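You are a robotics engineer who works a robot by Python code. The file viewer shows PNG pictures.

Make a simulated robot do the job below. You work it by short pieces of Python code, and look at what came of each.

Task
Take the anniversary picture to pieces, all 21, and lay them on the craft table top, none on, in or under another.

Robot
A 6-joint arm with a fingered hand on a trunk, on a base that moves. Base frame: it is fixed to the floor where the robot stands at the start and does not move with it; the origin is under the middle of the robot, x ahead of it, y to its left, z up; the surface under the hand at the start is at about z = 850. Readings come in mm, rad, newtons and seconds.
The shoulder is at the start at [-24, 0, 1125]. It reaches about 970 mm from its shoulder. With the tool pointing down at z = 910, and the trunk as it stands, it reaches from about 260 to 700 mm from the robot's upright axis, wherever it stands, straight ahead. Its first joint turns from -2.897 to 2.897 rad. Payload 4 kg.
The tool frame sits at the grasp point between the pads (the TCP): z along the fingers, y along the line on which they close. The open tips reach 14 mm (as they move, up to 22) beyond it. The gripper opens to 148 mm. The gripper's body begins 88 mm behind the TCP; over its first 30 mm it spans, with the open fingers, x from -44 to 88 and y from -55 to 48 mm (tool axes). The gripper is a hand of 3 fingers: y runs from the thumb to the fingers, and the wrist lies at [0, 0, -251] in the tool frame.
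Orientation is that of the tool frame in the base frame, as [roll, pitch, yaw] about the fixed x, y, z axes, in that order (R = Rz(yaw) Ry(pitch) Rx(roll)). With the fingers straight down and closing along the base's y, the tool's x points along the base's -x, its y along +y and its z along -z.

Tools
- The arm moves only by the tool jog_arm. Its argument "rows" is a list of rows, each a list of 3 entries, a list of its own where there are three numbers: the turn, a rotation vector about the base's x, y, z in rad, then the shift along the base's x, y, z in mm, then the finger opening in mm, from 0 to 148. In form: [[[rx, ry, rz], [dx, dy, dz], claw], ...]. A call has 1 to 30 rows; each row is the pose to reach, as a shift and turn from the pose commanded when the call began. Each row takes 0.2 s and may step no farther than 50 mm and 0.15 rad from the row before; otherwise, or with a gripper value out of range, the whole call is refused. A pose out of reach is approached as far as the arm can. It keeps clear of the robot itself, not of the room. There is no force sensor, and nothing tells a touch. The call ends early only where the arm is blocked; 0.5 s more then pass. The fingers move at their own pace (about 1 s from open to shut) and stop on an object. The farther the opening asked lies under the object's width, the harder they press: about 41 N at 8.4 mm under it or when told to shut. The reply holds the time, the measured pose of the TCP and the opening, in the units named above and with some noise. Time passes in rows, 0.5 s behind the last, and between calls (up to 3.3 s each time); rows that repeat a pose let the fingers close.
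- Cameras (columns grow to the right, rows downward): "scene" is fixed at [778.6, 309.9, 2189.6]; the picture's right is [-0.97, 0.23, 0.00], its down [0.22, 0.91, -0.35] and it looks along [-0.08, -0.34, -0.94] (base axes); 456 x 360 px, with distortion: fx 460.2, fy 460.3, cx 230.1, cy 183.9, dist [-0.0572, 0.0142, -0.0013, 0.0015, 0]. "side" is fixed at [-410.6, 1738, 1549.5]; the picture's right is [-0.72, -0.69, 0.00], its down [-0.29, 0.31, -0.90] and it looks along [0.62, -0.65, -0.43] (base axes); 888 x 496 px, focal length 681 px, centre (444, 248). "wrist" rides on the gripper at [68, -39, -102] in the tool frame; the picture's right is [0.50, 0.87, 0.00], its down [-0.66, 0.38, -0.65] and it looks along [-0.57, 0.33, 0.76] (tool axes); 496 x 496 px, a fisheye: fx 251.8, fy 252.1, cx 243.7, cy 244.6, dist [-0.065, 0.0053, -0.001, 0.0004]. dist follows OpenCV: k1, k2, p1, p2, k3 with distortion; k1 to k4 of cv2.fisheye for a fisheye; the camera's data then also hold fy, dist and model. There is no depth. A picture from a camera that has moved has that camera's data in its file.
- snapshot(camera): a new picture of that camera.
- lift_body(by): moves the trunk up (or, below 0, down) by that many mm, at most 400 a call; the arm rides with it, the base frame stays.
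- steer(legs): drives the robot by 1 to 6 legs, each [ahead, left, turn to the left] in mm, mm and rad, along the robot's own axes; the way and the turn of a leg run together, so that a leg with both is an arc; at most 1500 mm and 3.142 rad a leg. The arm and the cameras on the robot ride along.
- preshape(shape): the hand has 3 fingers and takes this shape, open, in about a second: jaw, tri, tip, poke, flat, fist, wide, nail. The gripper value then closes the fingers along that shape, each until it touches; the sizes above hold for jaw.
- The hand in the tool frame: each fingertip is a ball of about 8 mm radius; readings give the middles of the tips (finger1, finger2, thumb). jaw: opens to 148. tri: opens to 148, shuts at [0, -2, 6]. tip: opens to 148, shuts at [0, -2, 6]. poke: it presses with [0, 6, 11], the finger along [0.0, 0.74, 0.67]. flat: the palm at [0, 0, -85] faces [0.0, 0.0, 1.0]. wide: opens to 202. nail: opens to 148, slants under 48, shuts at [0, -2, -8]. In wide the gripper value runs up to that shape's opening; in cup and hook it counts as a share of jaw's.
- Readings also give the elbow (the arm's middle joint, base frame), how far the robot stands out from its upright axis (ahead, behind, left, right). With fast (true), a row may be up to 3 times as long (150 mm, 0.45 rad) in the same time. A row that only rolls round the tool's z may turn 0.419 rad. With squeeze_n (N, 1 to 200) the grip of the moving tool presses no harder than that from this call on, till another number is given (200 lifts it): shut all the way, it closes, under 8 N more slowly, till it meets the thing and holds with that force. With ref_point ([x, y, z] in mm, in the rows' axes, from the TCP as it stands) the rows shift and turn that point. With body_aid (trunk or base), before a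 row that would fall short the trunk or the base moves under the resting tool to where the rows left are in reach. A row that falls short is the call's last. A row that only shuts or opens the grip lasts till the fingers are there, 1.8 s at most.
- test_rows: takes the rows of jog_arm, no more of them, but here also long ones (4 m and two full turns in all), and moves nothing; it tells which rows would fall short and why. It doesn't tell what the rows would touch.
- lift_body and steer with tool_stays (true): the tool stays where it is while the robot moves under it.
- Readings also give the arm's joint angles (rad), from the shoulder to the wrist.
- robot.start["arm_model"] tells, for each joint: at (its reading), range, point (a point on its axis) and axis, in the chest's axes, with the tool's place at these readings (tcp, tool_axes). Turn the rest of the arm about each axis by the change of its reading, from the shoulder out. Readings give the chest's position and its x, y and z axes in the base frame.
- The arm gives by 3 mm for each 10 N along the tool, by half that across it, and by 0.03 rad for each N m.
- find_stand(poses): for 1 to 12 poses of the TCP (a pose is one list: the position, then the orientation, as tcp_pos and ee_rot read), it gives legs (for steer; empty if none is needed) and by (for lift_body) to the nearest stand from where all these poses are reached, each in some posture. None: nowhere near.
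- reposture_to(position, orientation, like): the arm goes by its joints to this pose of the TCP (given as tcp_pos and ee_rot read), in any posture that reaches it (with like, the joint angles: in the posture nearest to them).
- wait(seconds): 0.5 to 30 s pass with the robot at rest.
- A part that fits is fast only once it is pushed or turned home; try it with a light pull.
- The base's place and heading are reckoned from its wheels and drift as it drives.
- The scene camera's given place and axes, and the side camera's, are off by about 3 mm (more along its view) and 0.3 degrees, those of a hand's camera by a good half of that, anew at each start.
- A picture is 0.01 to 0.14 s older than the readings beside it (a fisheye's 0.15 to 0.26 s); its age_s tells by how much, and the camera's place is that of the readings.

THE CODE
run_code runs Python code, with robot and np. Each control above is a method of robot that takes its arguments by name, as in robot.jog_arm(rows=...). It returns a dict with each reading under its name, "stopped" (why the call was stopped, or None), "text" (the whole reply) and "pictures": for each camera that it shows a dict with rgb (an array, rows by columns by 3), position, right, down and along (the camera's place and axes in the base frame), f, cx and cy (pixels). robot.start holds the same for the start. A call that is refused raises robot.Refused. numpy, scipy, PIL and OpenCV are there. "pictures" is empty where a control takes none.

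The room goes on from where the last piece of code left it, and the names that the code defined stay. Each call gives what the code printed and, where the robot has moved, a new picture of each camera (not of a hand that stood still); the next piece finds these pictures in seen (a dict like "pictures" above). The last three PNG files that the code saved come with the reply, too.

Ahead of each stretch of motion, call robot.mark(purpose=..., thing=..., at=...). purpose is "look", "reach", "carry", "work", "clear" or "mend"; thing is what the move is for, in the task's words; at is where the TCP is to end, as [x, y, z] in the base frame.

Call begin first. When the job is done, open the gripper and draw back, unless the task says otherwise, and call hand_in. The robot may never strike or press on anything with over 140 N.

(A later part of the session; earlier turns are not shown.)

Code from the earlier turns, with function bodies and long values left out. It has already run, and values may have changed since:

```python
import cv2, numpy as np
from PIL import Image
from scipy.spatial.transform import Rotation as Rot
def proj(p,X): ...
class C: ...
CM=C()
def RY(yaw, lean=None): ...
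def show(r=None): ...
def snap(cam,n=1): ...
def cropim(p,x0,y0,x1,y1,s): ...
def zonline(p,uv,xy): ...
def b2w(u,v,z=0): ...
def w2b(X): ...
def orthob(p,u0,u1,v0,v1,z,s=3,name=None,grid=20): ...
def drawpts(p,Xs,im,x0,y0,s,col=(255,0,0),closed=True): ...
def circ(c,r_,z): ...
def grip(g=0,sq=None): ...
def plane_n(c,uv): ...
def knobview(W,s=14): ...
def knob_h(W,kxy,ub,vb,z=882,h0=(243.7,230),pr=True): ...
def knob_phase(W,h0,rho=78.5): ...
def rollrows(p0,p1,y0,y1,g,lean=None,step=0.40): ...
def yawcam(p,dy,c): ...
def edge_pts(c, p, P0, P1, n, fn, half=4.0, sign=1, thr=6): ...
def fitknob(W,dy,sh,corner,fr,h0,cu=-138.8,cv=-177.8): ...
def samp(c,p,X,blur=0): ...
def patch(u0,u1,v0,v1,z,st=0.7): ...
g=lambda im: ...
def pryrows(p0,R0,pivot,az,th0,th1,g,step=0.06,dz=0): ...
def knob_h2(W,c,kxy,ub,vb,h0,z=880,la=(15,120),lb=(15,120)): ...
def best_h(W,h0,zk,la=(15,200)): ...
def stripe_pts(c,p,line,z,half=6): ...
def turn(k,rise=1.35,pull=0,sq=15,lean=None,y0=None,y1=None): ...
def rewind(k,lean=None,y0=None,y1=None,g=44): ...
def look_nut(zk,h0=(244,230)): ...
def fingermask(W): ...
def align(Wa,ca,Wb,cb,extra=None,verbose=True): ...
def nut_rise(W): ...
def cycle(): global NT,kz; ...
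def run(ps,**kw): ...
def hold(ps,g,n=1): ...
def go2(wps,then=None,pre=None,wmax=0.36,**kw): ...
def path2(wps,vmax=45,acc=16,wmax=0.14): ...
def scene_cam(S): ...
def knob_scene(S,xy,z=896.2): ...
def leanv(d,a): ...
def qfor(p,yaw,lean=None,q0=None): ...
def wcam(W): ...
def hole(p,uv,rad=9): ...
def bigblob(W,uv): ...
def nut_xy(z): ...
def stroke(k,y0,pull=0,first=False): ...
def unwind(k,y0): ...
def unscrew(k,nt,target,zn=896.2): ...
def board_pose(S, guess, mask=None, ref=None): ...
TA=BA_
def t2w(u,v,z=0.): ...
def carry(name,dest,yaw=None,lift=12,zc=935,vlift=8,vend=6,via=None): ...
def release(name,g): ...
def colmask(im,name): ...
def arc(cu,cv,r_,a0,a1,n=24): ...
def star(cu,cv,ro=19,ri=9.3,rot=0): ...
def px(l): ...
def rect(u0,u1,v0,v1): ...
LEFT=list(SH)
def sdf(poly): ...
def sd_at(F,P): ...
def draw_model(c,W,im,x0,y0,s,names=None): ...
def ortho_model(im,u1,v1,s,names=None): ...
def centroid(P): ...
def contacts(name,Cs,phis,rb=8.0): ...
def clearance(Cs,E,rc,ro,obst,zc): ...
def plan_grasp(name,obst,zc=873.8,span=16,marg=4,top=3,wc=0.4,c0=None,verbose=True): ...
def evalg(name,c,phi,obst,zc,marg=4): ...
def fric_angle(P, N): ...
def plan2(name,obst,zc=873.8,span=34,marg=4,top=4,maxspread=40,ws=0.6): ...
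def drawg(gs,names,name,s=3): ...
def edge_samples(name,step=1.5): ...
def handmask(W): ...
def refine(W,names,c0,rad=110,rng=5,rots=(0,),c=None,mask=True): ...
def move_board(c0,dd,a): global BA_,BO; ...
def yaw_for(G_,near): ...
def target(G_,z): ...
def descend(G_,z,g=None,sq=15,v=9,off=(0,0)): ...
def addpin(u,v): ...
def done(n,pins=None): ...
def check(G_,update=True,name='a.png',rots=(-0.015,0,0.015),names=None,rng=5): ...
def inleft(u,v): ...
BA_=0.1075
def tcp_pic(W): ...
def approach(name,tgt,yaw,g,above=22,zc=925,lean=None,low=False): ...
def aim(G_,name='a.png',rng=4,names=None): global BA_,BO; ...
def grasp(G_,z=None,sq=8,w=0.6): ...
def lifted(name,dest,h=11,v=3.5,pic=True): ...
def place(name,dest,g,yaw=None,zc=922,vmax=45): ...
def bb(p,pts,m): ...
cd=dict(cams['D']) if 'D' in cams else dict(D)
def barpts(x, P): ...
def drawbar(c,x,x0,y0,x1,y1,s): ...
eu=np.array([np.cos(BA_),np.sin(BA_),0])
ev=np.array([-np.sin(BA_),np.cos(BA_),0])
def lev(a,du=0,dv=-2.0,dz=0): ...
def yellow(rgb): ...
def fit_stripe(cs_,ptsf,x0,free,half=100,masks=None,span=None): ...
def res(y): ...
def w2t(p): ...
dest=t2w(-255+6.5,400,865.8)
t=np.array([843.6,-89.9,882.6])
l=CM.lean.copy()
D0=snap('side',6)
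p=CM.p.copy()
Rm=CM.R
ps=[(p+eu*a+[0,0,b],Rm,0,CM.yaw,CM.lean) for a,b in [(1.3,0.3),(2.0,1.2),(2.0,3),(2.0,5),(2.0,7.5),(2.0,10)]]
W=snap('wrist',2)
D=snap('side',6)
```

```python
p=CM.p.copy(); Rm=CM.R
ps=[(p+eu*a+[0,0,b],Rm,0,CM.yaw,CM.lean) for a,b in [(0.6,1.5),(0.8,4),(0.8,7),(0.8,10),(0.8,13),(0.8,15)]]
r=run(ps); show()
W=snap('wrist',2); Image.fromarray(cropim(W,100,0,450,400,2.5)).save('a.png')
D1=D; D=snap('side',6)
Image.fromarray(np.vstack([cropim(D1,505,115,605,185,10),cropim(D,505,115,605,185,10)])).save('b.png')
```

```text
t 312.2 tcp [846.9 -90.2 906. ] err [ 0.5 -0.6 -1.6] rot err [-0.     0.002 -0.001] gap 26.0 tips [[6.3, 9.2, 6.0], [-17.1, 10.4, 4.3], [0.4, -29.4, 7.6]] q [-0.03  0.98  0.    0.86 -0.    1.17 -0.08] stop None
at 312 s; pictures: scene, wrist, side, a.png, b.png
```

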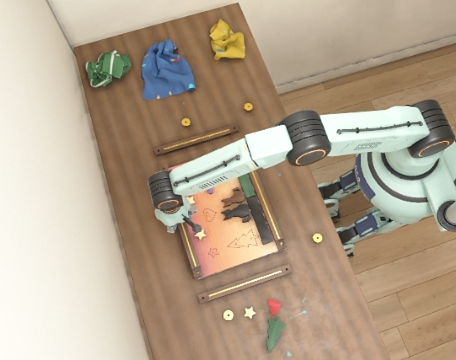

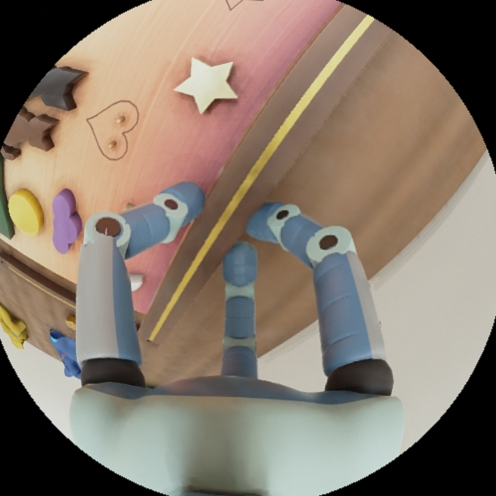

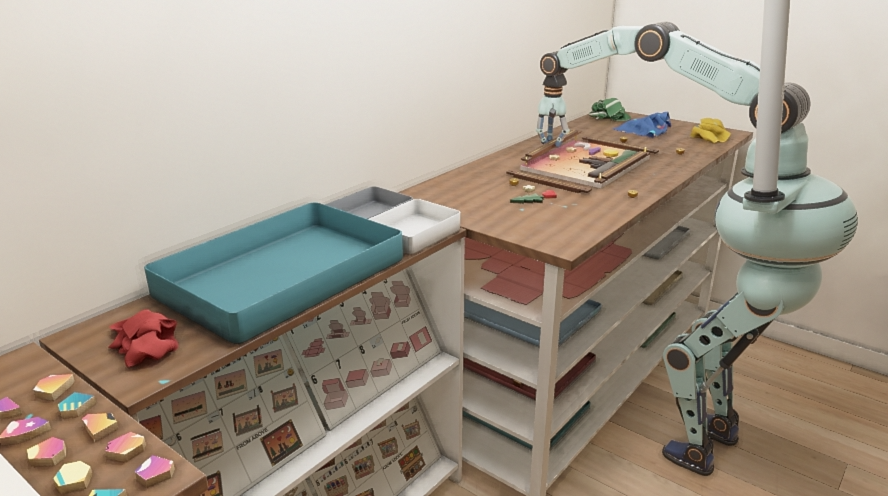

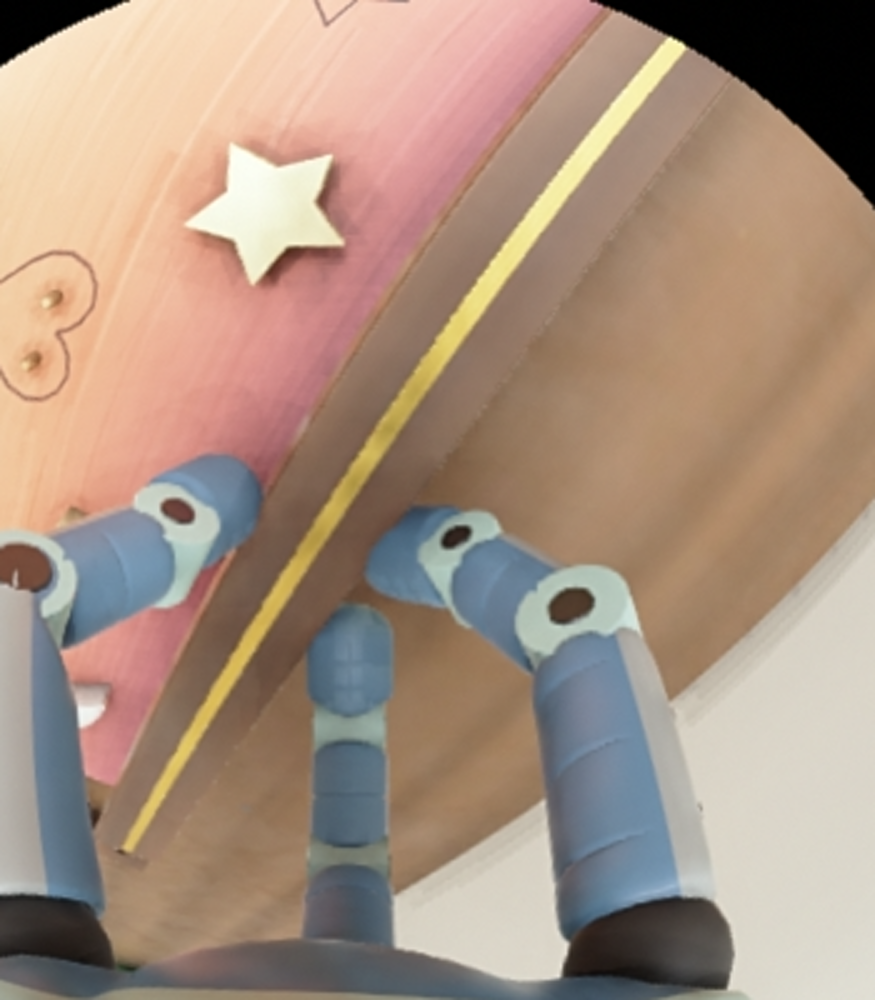

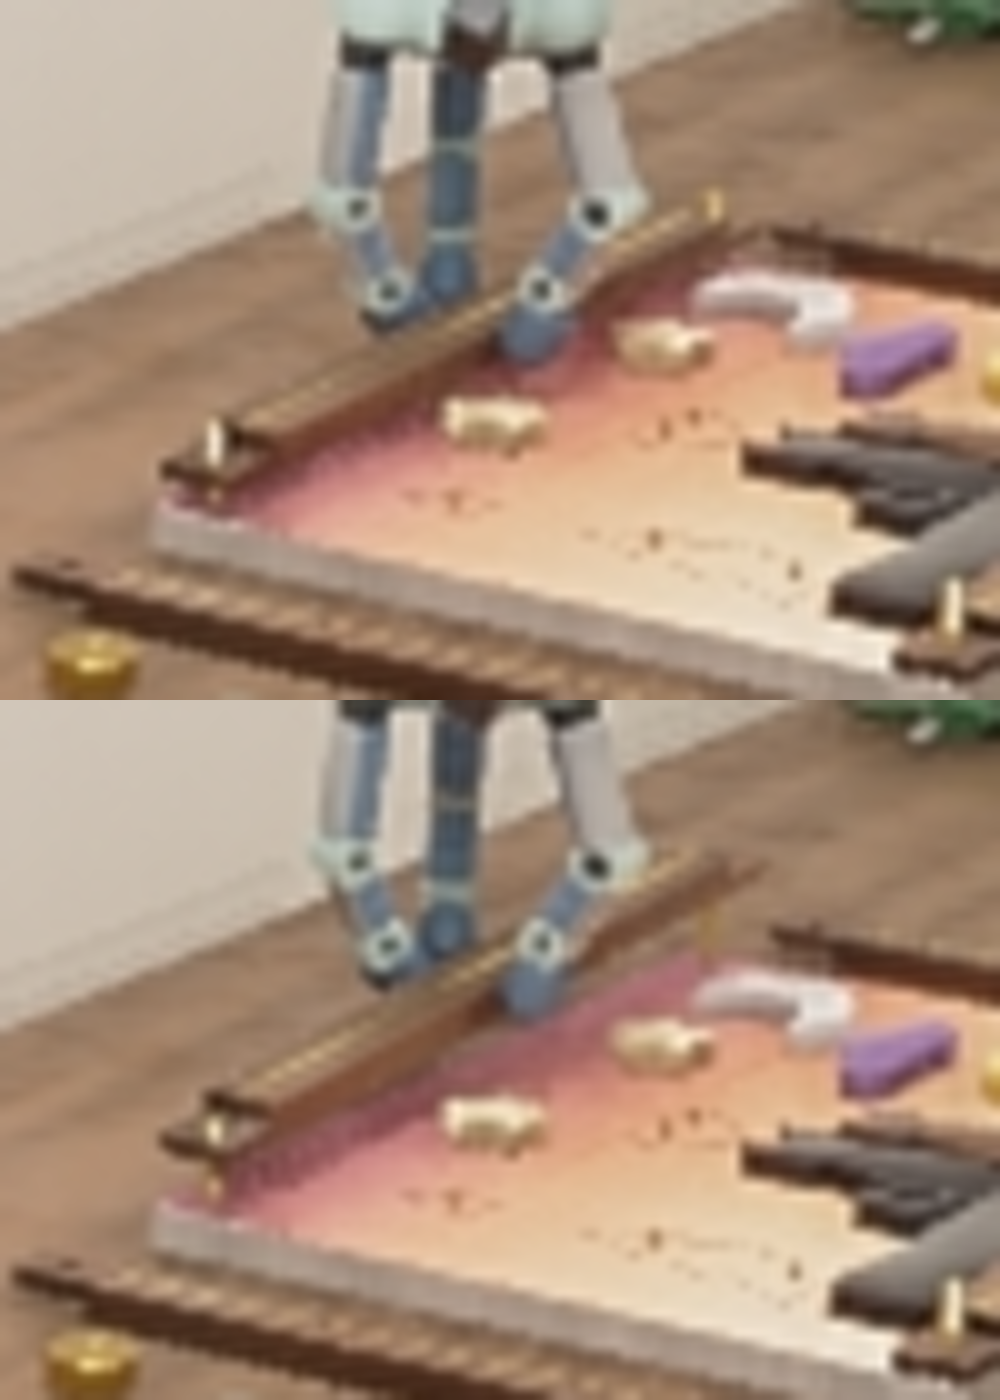

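```python
r=go2([dict(p=CM.p+[0,0,13]+eu*0.5,lean=0.035*eu,v=2.6)]); show()
W=snap('wrist',2); Image.fromarray(cropim(W,100,0,450,400,2.5)).save('a.png')
D1=D; D=snap('side',6)
Image.fromarray(np.vstack([cropim(D1,505,115,605,185,10),cropim(D,505,115,605,185,10)])).save('b.png')
```

```text
t 313.6 tcp [848.2 -89.8 919.2] err [ 1.3 -0.3 -1.4] rot err [ 0.    -0.002 -0.002] gap 26.0 tips [[6.3, 9.2, 6.0], [-17.1, 10.4, 4.3], [0.4, -29.4, 7.6]] q [-0.02  0.97  0.    0.85  0.04  1.2  -0.1 ] stop None
at 314 s; pictures: scene, wrist, side, a.png, b.png
```

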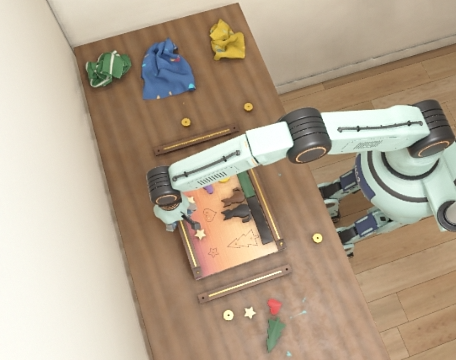

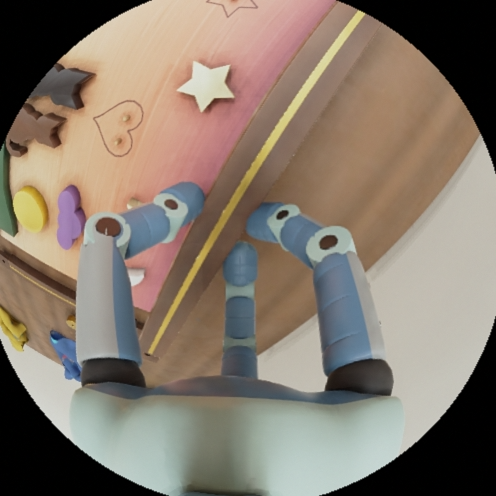

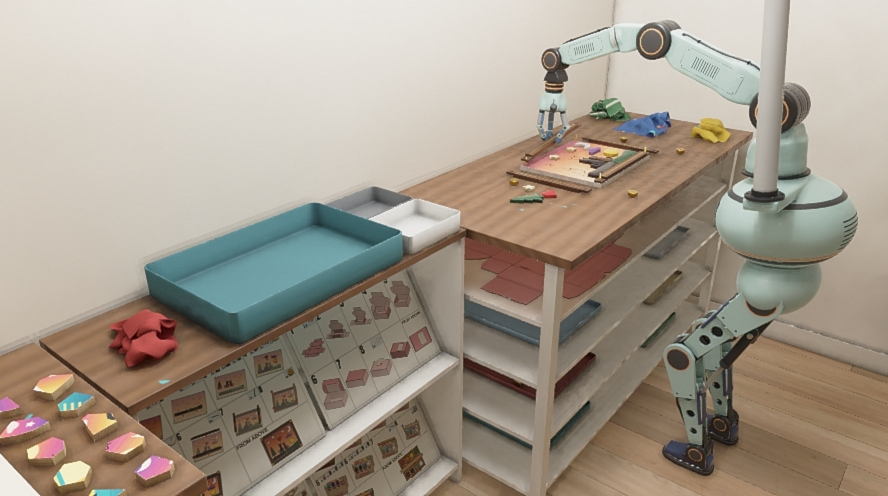

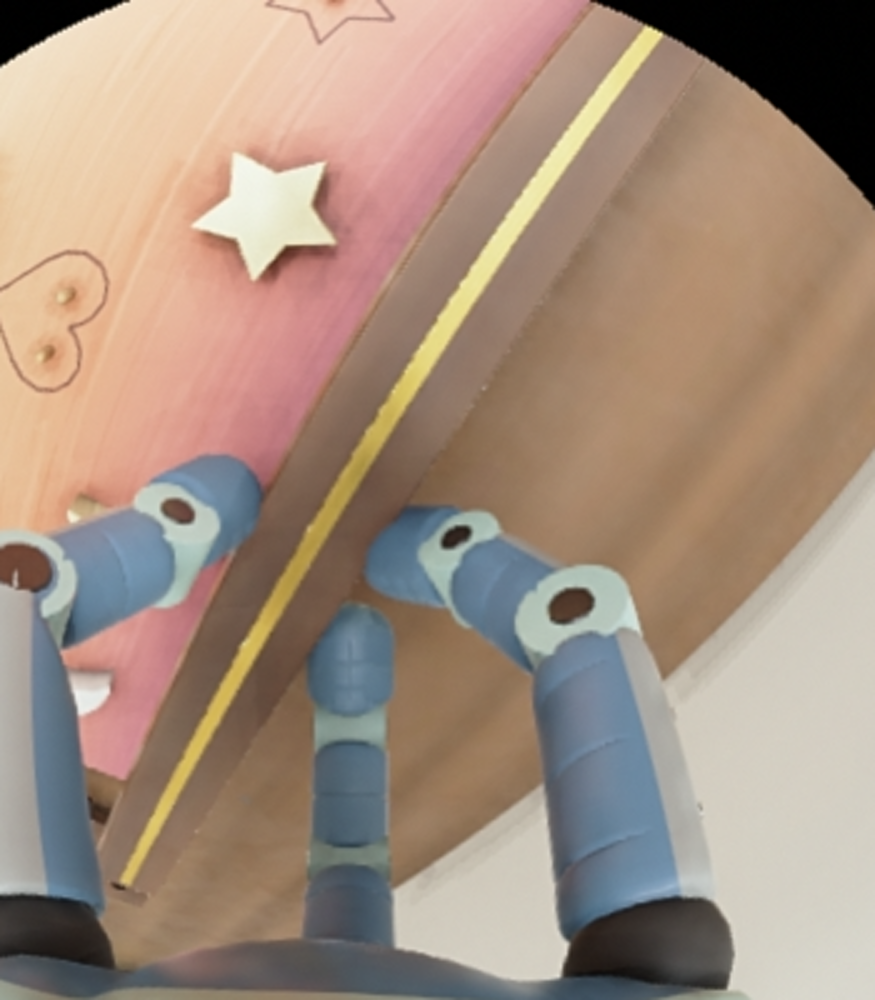

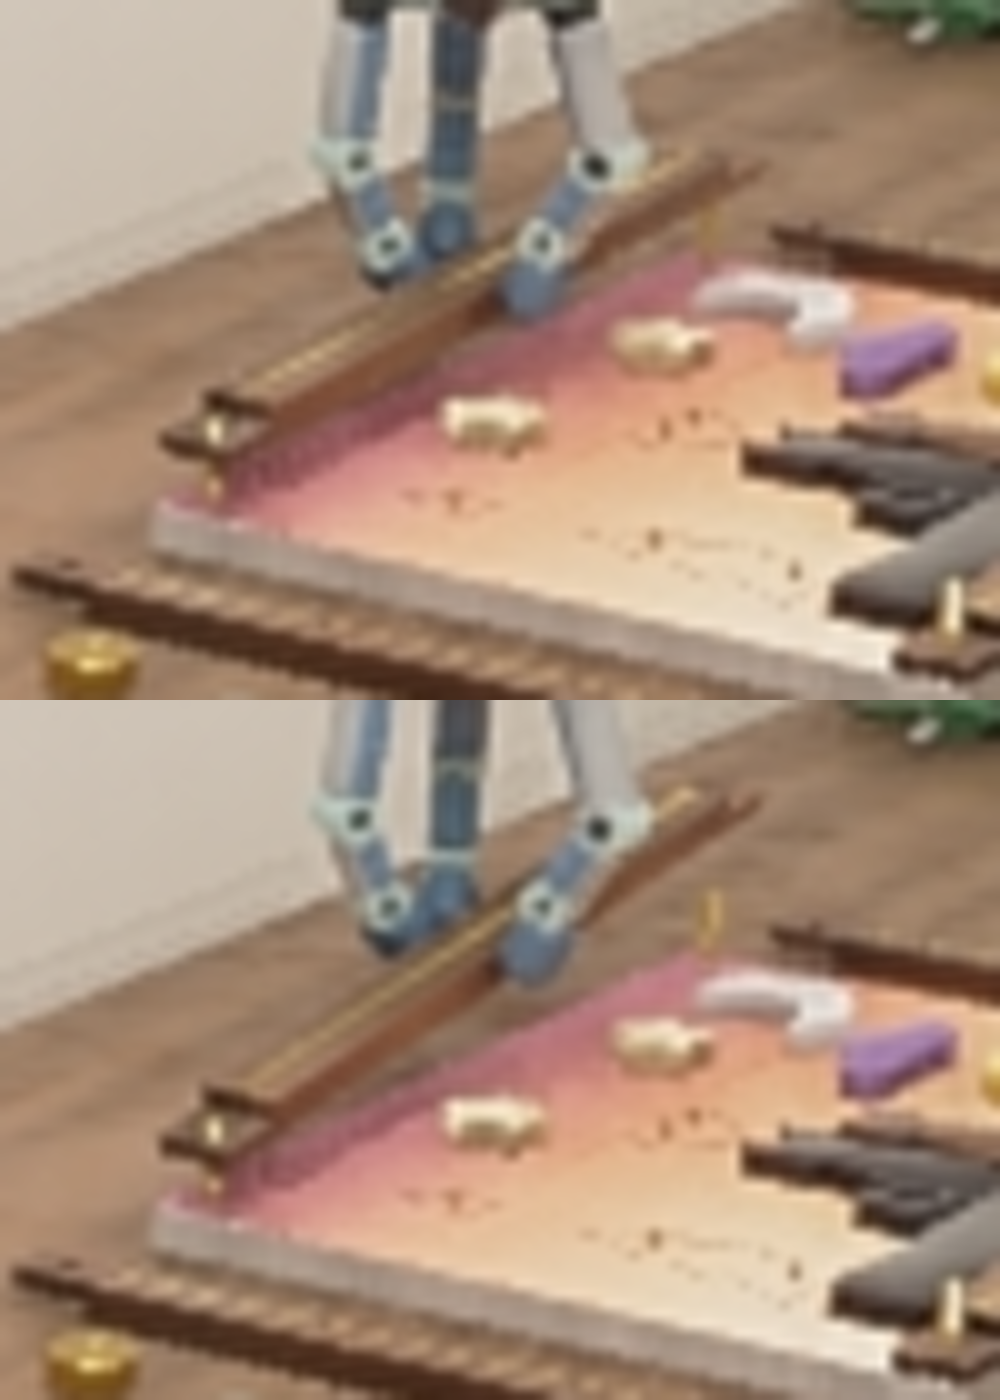

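```python
S=snap('scene',8); cs=scene_cam(S); W=snap('wrist',4); cw=wcam(W); D=snap('side',10); cd['rgb']=D['rgb']
def lbar(x,P,u0=126.6):
    # x: centre shift (du,dv,dz), pitch (about u, left end up), yaw, roll (about v); P about the top's centre
    Rm=Rot.from_euler('z',BA_+x[4])*Rot.from_euler('x',x[3])*Rot.from_euler('y',x[5])
    return b2w(u0+x[0],x[1],880+x[2])+Rm.apply(np.array(P,float))
def drawl(c,x,x0,y0,x1,y1,s,u0=126.6):
    im=cropim(c,x0,y0,x1,y1,s).copy()
    Ls=[[(13,-152.4,0),(13,152.4,0),(-13,152.4,0),(-13,-152.4,0),(13,-152.4,0)]]
    for sg in (1,-1):
        Ls+=[[(13,sg*152.4,-7.5),(13,sg*178.4,-7.5),(-13,sg*178.4,-7.5),(-13,sg*152.4,-7.5)],[(3*np.cos(a),sg*165.4+3*np.sin(a),-7.5) for a in np.linspace(0,6.3,12)]]
    Ls+=[[(-13,-178.4,-15),(-13,178.4,-15),(13,178.4,-15)]]
    for L in Ls:
        L=np.array(L,float); P=np.vstack([np.linspace(L[i],L[i+1],30) for i in range(len(L)-1)])
        uv=(proj(c,lbar(x,P,u0))-[x0,y0]+.5)*s
        cv2.polylines(im,[uv.astype(np.int32)],False,(0,255,255),1,cv2.LINE_AA)
    return im
def stripe_score(cs_,x,u0=126.6):
    ts=np.linspace(-145,145,100); tot=[]
    for c in cs_:
        if 'Y' not in c or c['Ysrc'] is not c['rgb']: c['Y']=cv2.GaussianBlur(yellow(c['rgb']),(0,0),0.6); c['Ysrc']=c['rgb']
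        def f(off):
            uv=proj(c,lbar(x,np.c_[np.full(len(ts),off),ts,np.full(len(ts),0.4)],u0)).astype(np.float32)
            return cv2.remap(c['Y'],uv[:,0][None],uv[:,1][None],cv2.INTER_LINEAR)[0]
        tot.append(np.clip((f(0)*2+f(1.3)+f(-1.3))/4-0.5*(f(5)+f(-5)),-0.03,0.4).mean())
    return np.array(tot)
from scipy.optimize import minimize
best=None
for du in (-2,0,2):
  for yw in (-0.01,0.01):
    o=minimize(lambda y:-stripe_score([cw,cs,cd],[y[0],0,y[1],y[2]/165,y[3]/165,-0.1]).dot([1,1.5,2]),[du,35,-19,yw*165],method='Nelder-Mead',options=dict(initial_simplex=np.array([du,35,-19,yw*165])+np.vstack([np.zeros(4),np.eye(4)*2]),xatol=0.05,fatol=1e-4))
    print(o.x.round(1),round(o.fun,3))
    if best is None or o.fun<best.fun: best=o
y=best.x; xl=[y[0],0,y[1],y[2]/165,y[3]/165,-0.1]
Image.fromarray(drawl(cw,xl,100,0,450,400,2.5)).save('a.png')
Image.fromarray(np.vstack([cropim(cd,505,115,605,185,10),drawl(cd,xl,505,115,605,185,10)])).save('b.png')
Image.fromarray(np.hstack([cropim(cs,150,150,215,290,8),drawl(cs,xl,150,150,215,290,8)])).save('c.png')
```

```text
[  2.3  26.8 -11.5   0.7] -0.285
[ -0.6  36.8 -16.    0.3] -0.276
[ 2.  28.  -6.4  2.2] -0.289
[  1.7  29.4 -14.3   0.1] -0.284
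[  1.5  30.2 -17.2  -0.7] -0.283
[ 2.1 27.7 -8.8  1.6] -0.287
at 314 s; pictures: a.png, b.png, c.png
```

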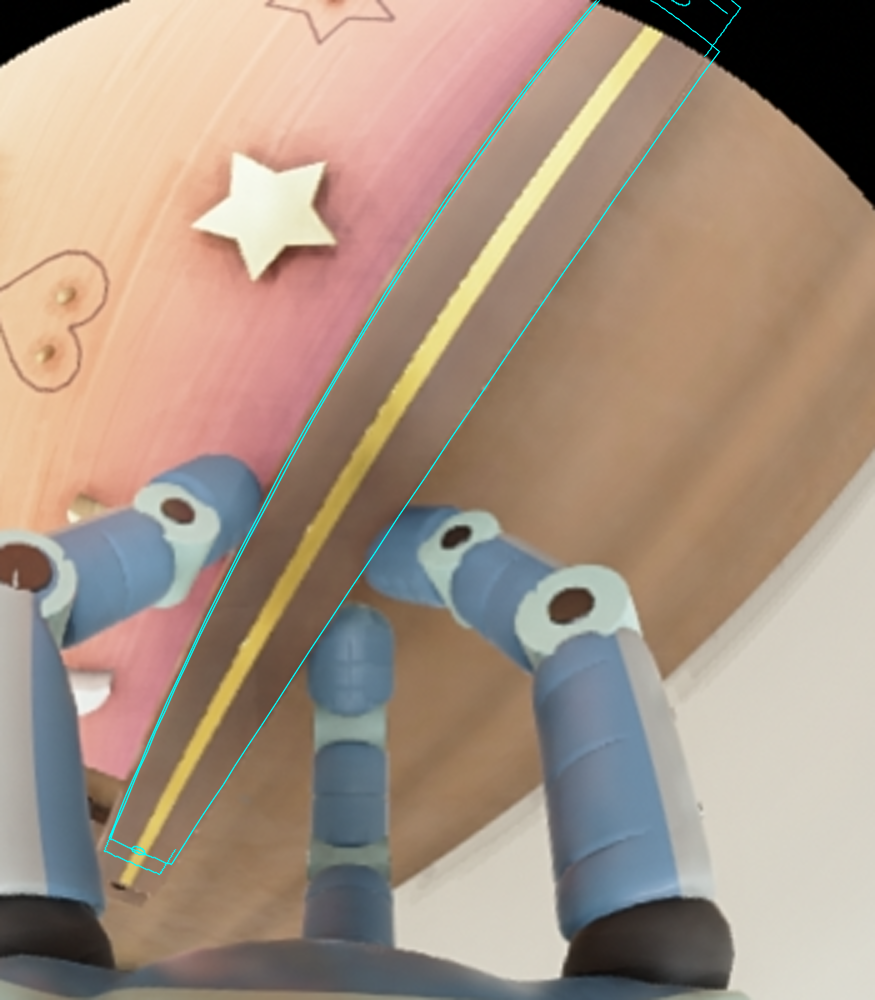

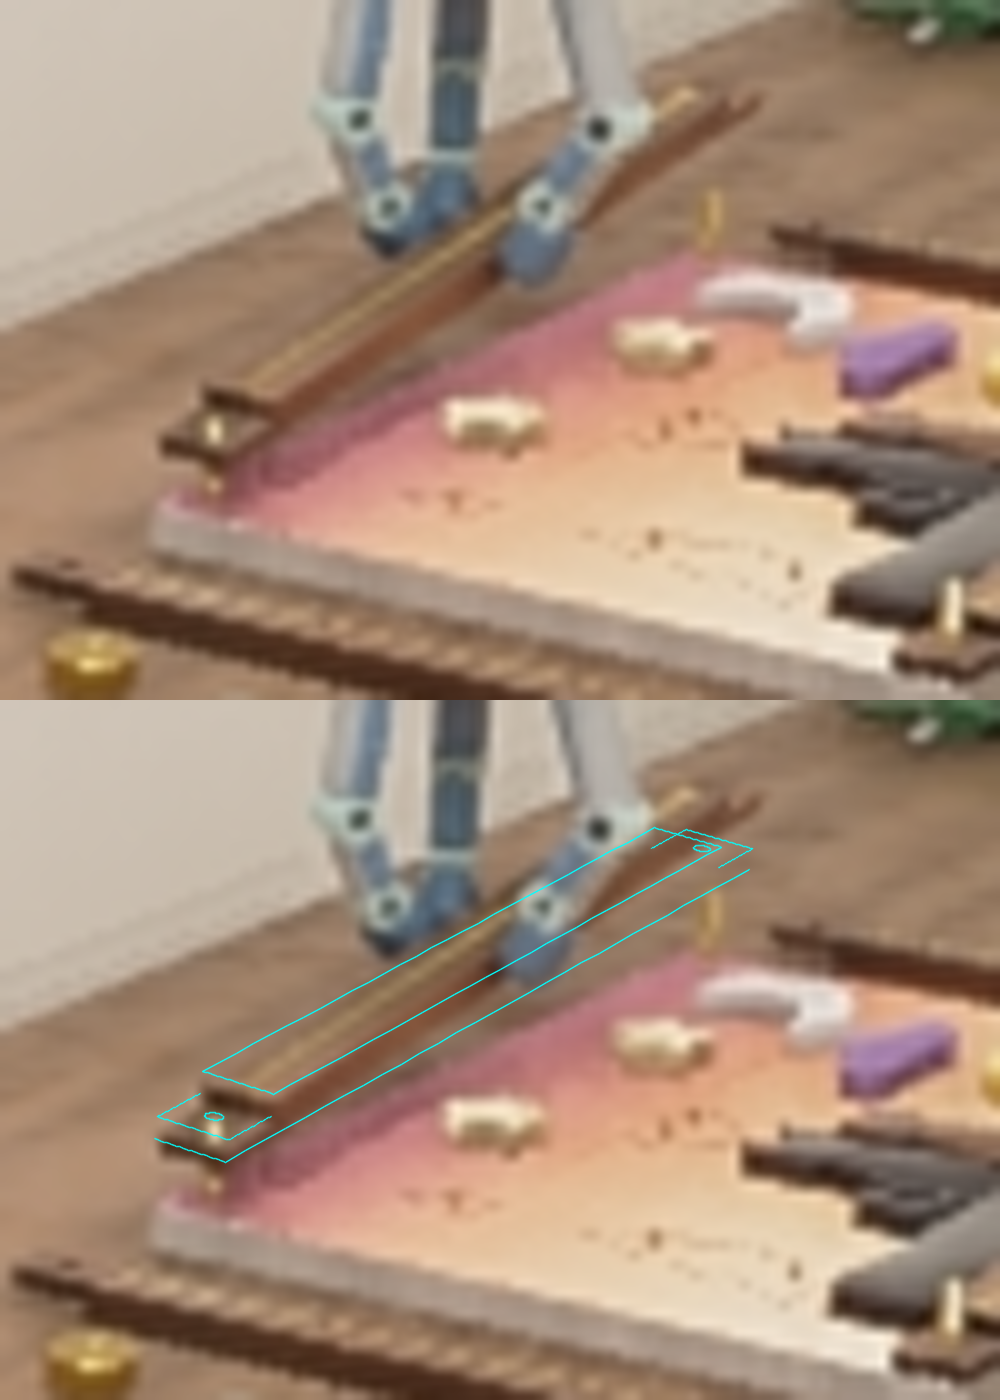

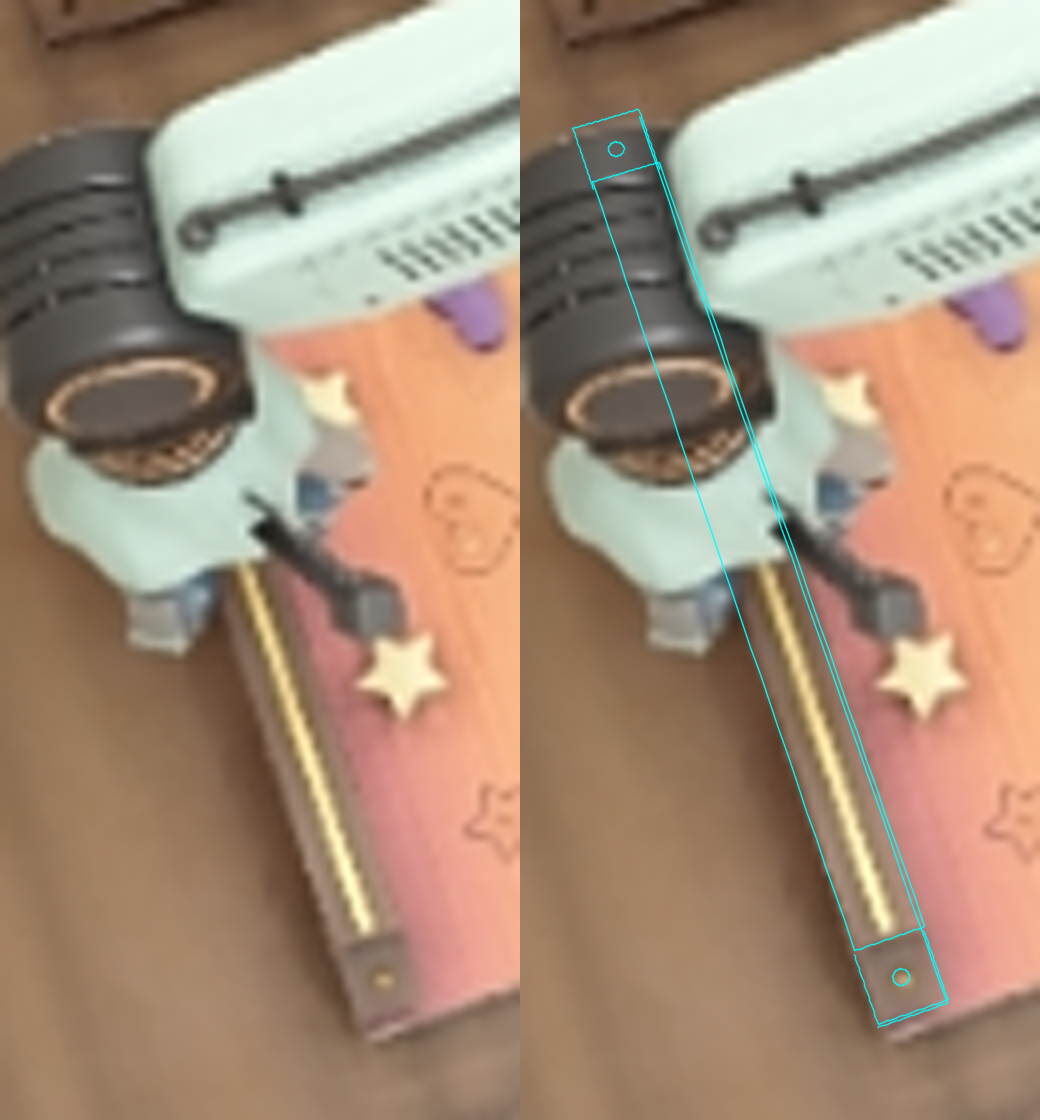

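```python
p=CM.p.copy()
robot.mark(purpose='mend',thing='far frame bar',at=[float(a) for a in p+ev*2.4])
ps=[]
for dv,a,b in [(1.5,0.035,0.015),(3,0.04,0.035),(3.3,0.055,0.05),(3.3,0.072,0.06),(3.0,0.09,0.06),(2.6,0.108,0.06),(2.4,0.12,0.06)]:
    l=a*eu+b*ev; ps.append((p+ev*dv+eu*6*b-[0,0,10*b],RY(CM.yaw,l),0,CM.yaw,l))
r=run(ps); show()
W=snap('wrist',2); Image.fromarray(cropim(W,100,0,450,400,2.5)).save('a.png')
D1=D; D=snap('side',6)
Image.fromarray(np.vstack([cropim(D1,505,115,605,185,10),cropim(D,505,115,605,185,10)])).save('b.png')
```

```text
t 315.3 tcp [847.5 -88.3 919. ] err [ 0.5 -1.2 -1. ] rot err [ 0.001 -0.003  0.003] gap 26.1 tips [[5.6, 9.1, 6.2], [-17.1, 10.4, 4.3], [0.4, -29.4, 7.6]] q [ 0.01  1.05  0.    0.68  0.12  1.35 -0.15] stop None
at 315 s; pictures: scene, wrist, side, a.png, b.png
```

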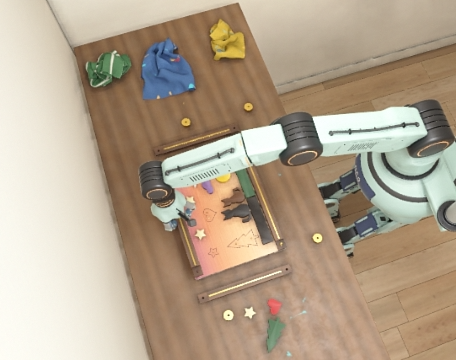

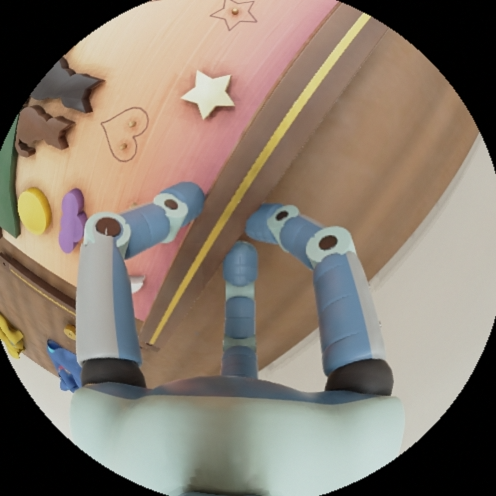

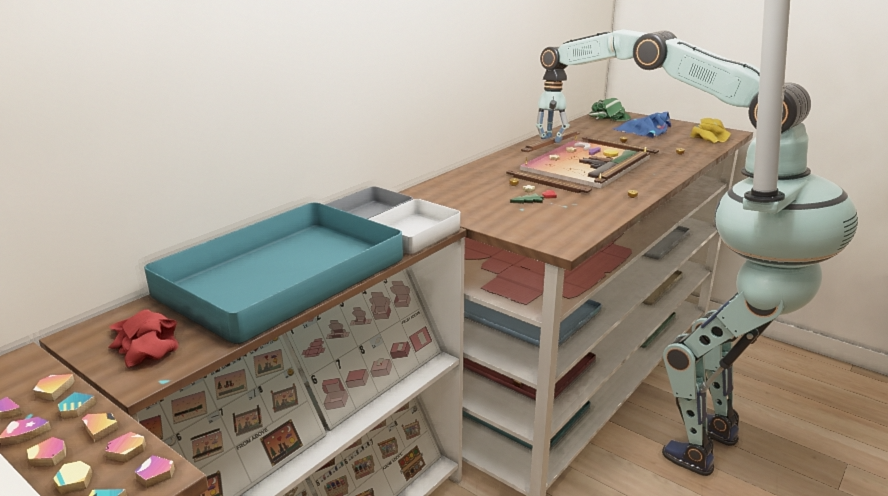

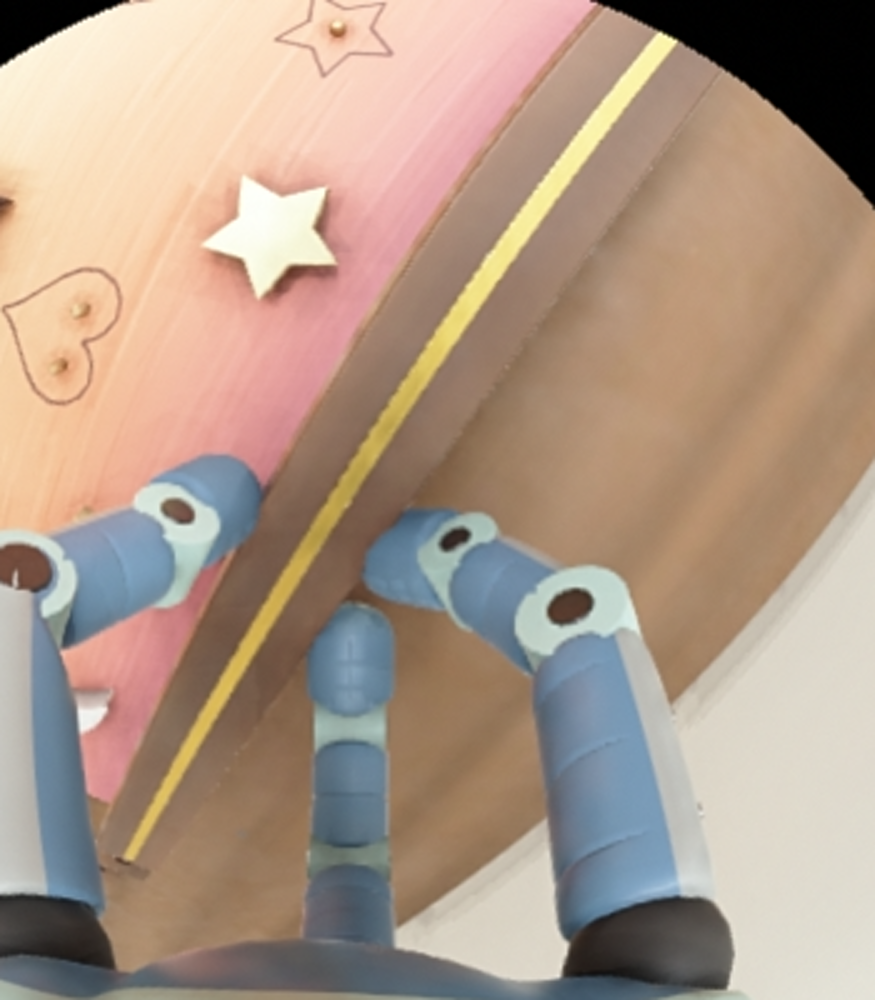

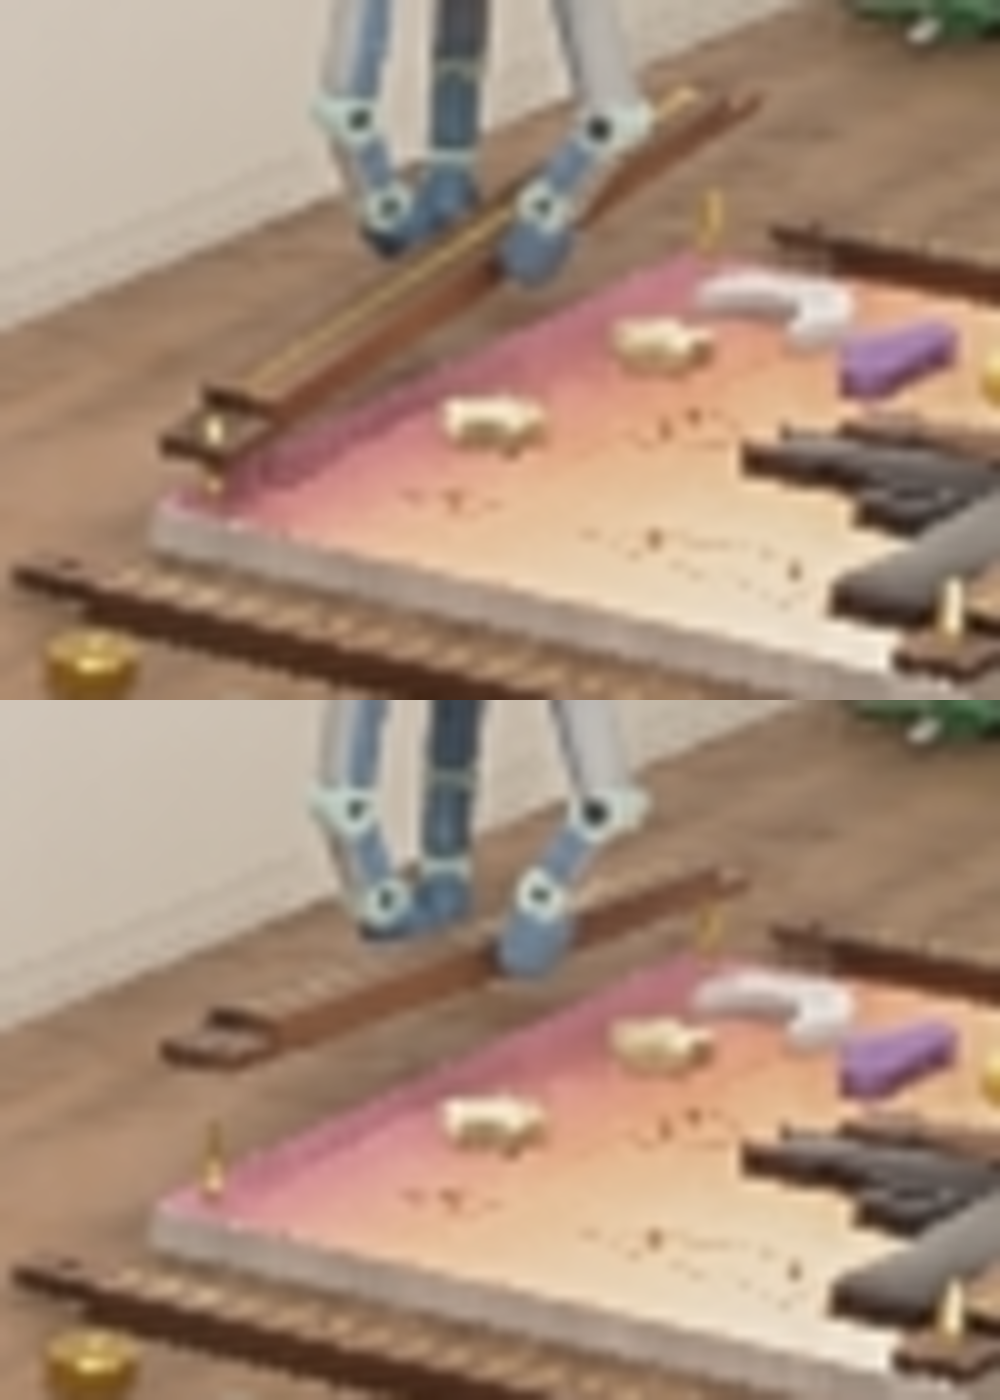

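```python
robot.mark(purpose='carry',thing='far frame bar',at=[float(a) for a in dest])
r=go2([dict(p=CM.p+[0,0,12],lean=0.06*eu+0.05*ev,v=4)]); show()
W=snap('wrist',2); Image.fromarray(cropim(W,100,0,450,400,2.5)).save('a.png')
D1=D; D=snap('side',6)
Image.fromarray(np.vstack([cropim(D1,505,115,605,185,10),cropim(D,505,115,605,185,10)])).save('b.png')
```

```text
t 317.1 tcp [847.6 -88.1 930.9] err [ 0.6 -1.  -1.1] rot err [-0.002  0.002  0.001] gap 26.1 tips [[5.6, 9.1, 6.2], [-17.1, 10.4, 4.3], [0.4, -29.4, 7.6]] q [-0.01  1.02  0.    0.7   0.05  1.35 -0.11] stop None
at 317 s; pictures: scene, wrist, side, a.png, b.png
```

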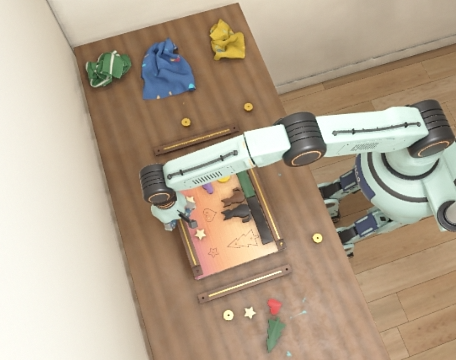

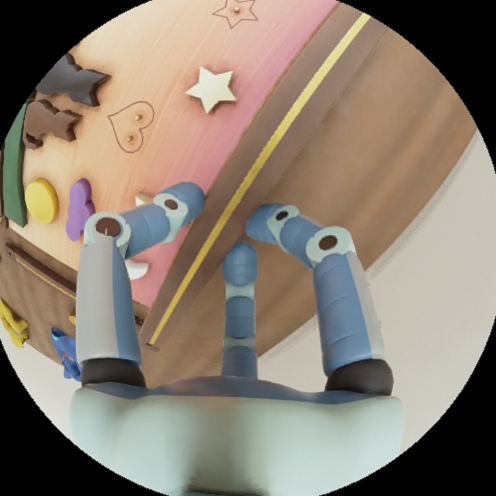

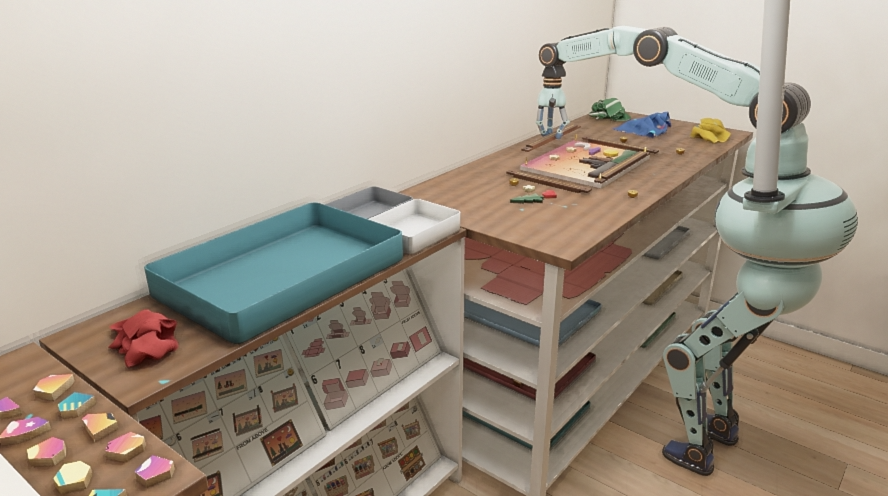

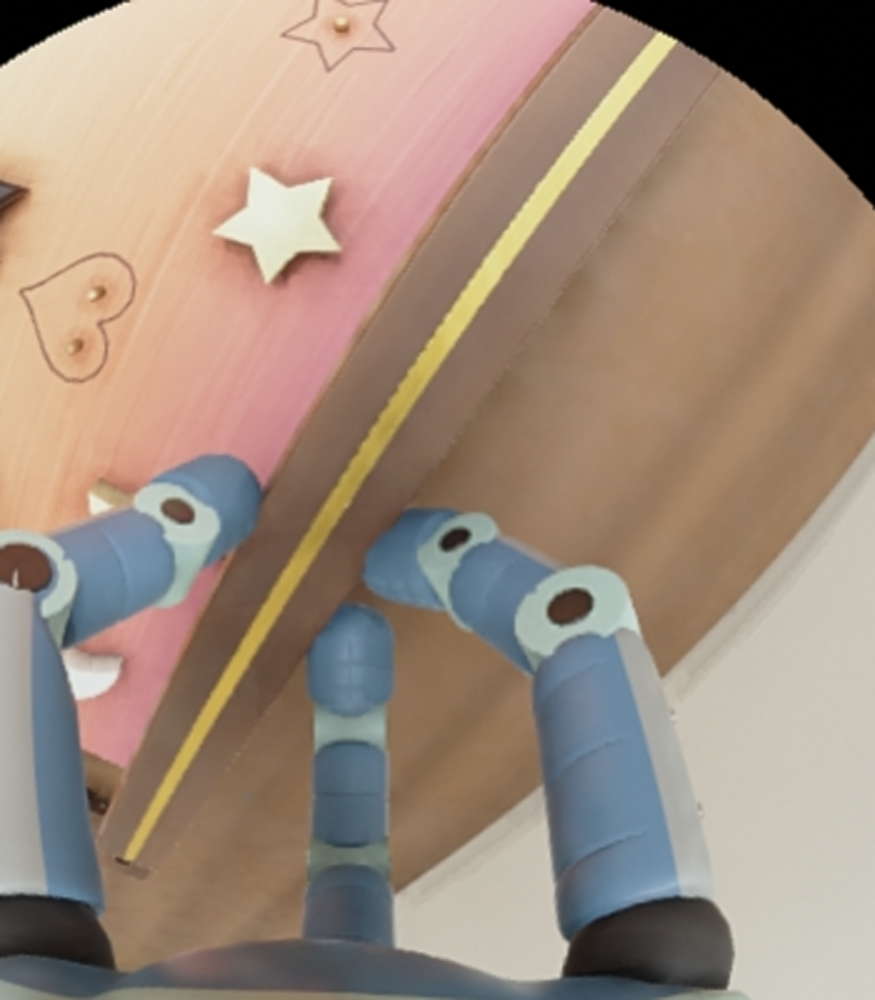

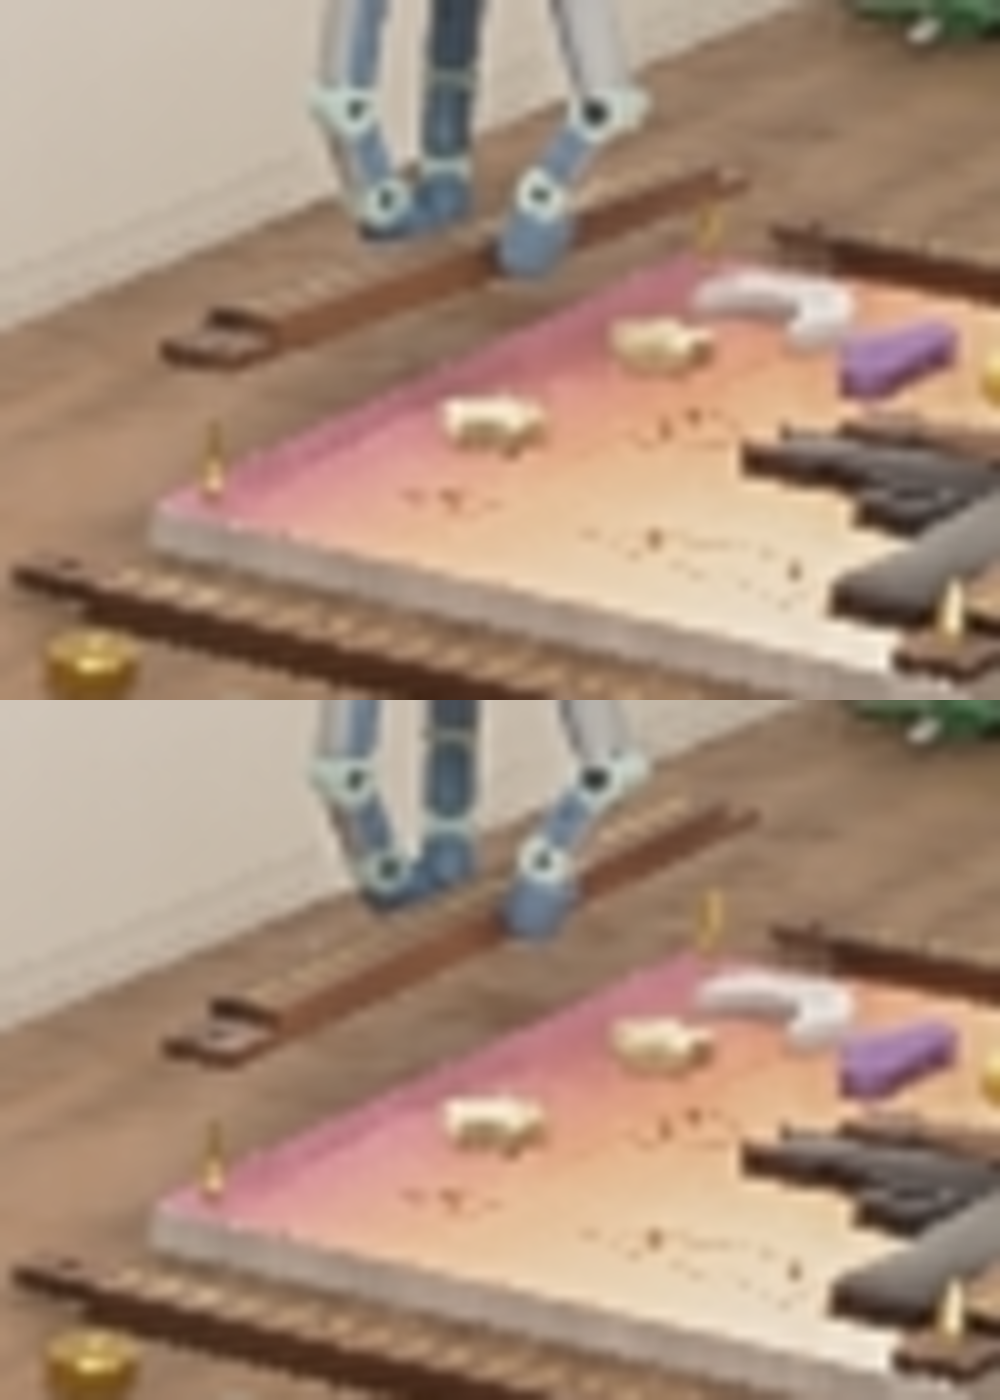

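```python
dest=t2w(-243,400,866.0); p=CM.p.copy()
robot.mark(purpose='carry',thing='far frame bar',at=[float(a) for a in dest])
r=go2([dict(p=[dest[0],dest[1],p[2]-6],b=32,ba=45,yaw=CM.yaw+(TA-BA_),v=42),dict(p=dest+[0,0,10],v=18),dict(p=dest,v=4)]); show()
W=snap('wrist',1); Image.fromarray(cropim(W,100,0,450,400,2.5)).save('c.png')
r=release('far frame bar',54); show()
LEFT.remove('far bar')
S=snap('scene',6); cs=scene_cam(S); Image.fromarray(cropim(cs,140,130,400,360,4)).save('a.png')
```

```text
t 321.4 tcp [440.4 270.2 866.1] err [-0.1 -1.1  0.1] rot err [-0.001  0.003 -0.   ] gap 26.1 tips [[5.6, 9.1, 6.2], [-17.1, 10.4, 4.3], [0.4, -29.4, 7.6]] q [-0.9   0.59  0.    1.94 -0.05  0.53  0.85] stop None
t 322.7 tcp [440.2 270.2 866. ] err [-0.3 -1.1  0. ] rot err [-0.001  0.002 -0.   ] gap 56.0 tips [[30.1, 18.1, 6.6], [-29.5, 16.3, 5.0], [0.0, -35.7, 6.4]] q [-0.9   0.59  0.    1.94 -0.05  0.53  0.85] stop None
at 323 s; pictures: scene, wrist, side, c.png, a.png
```

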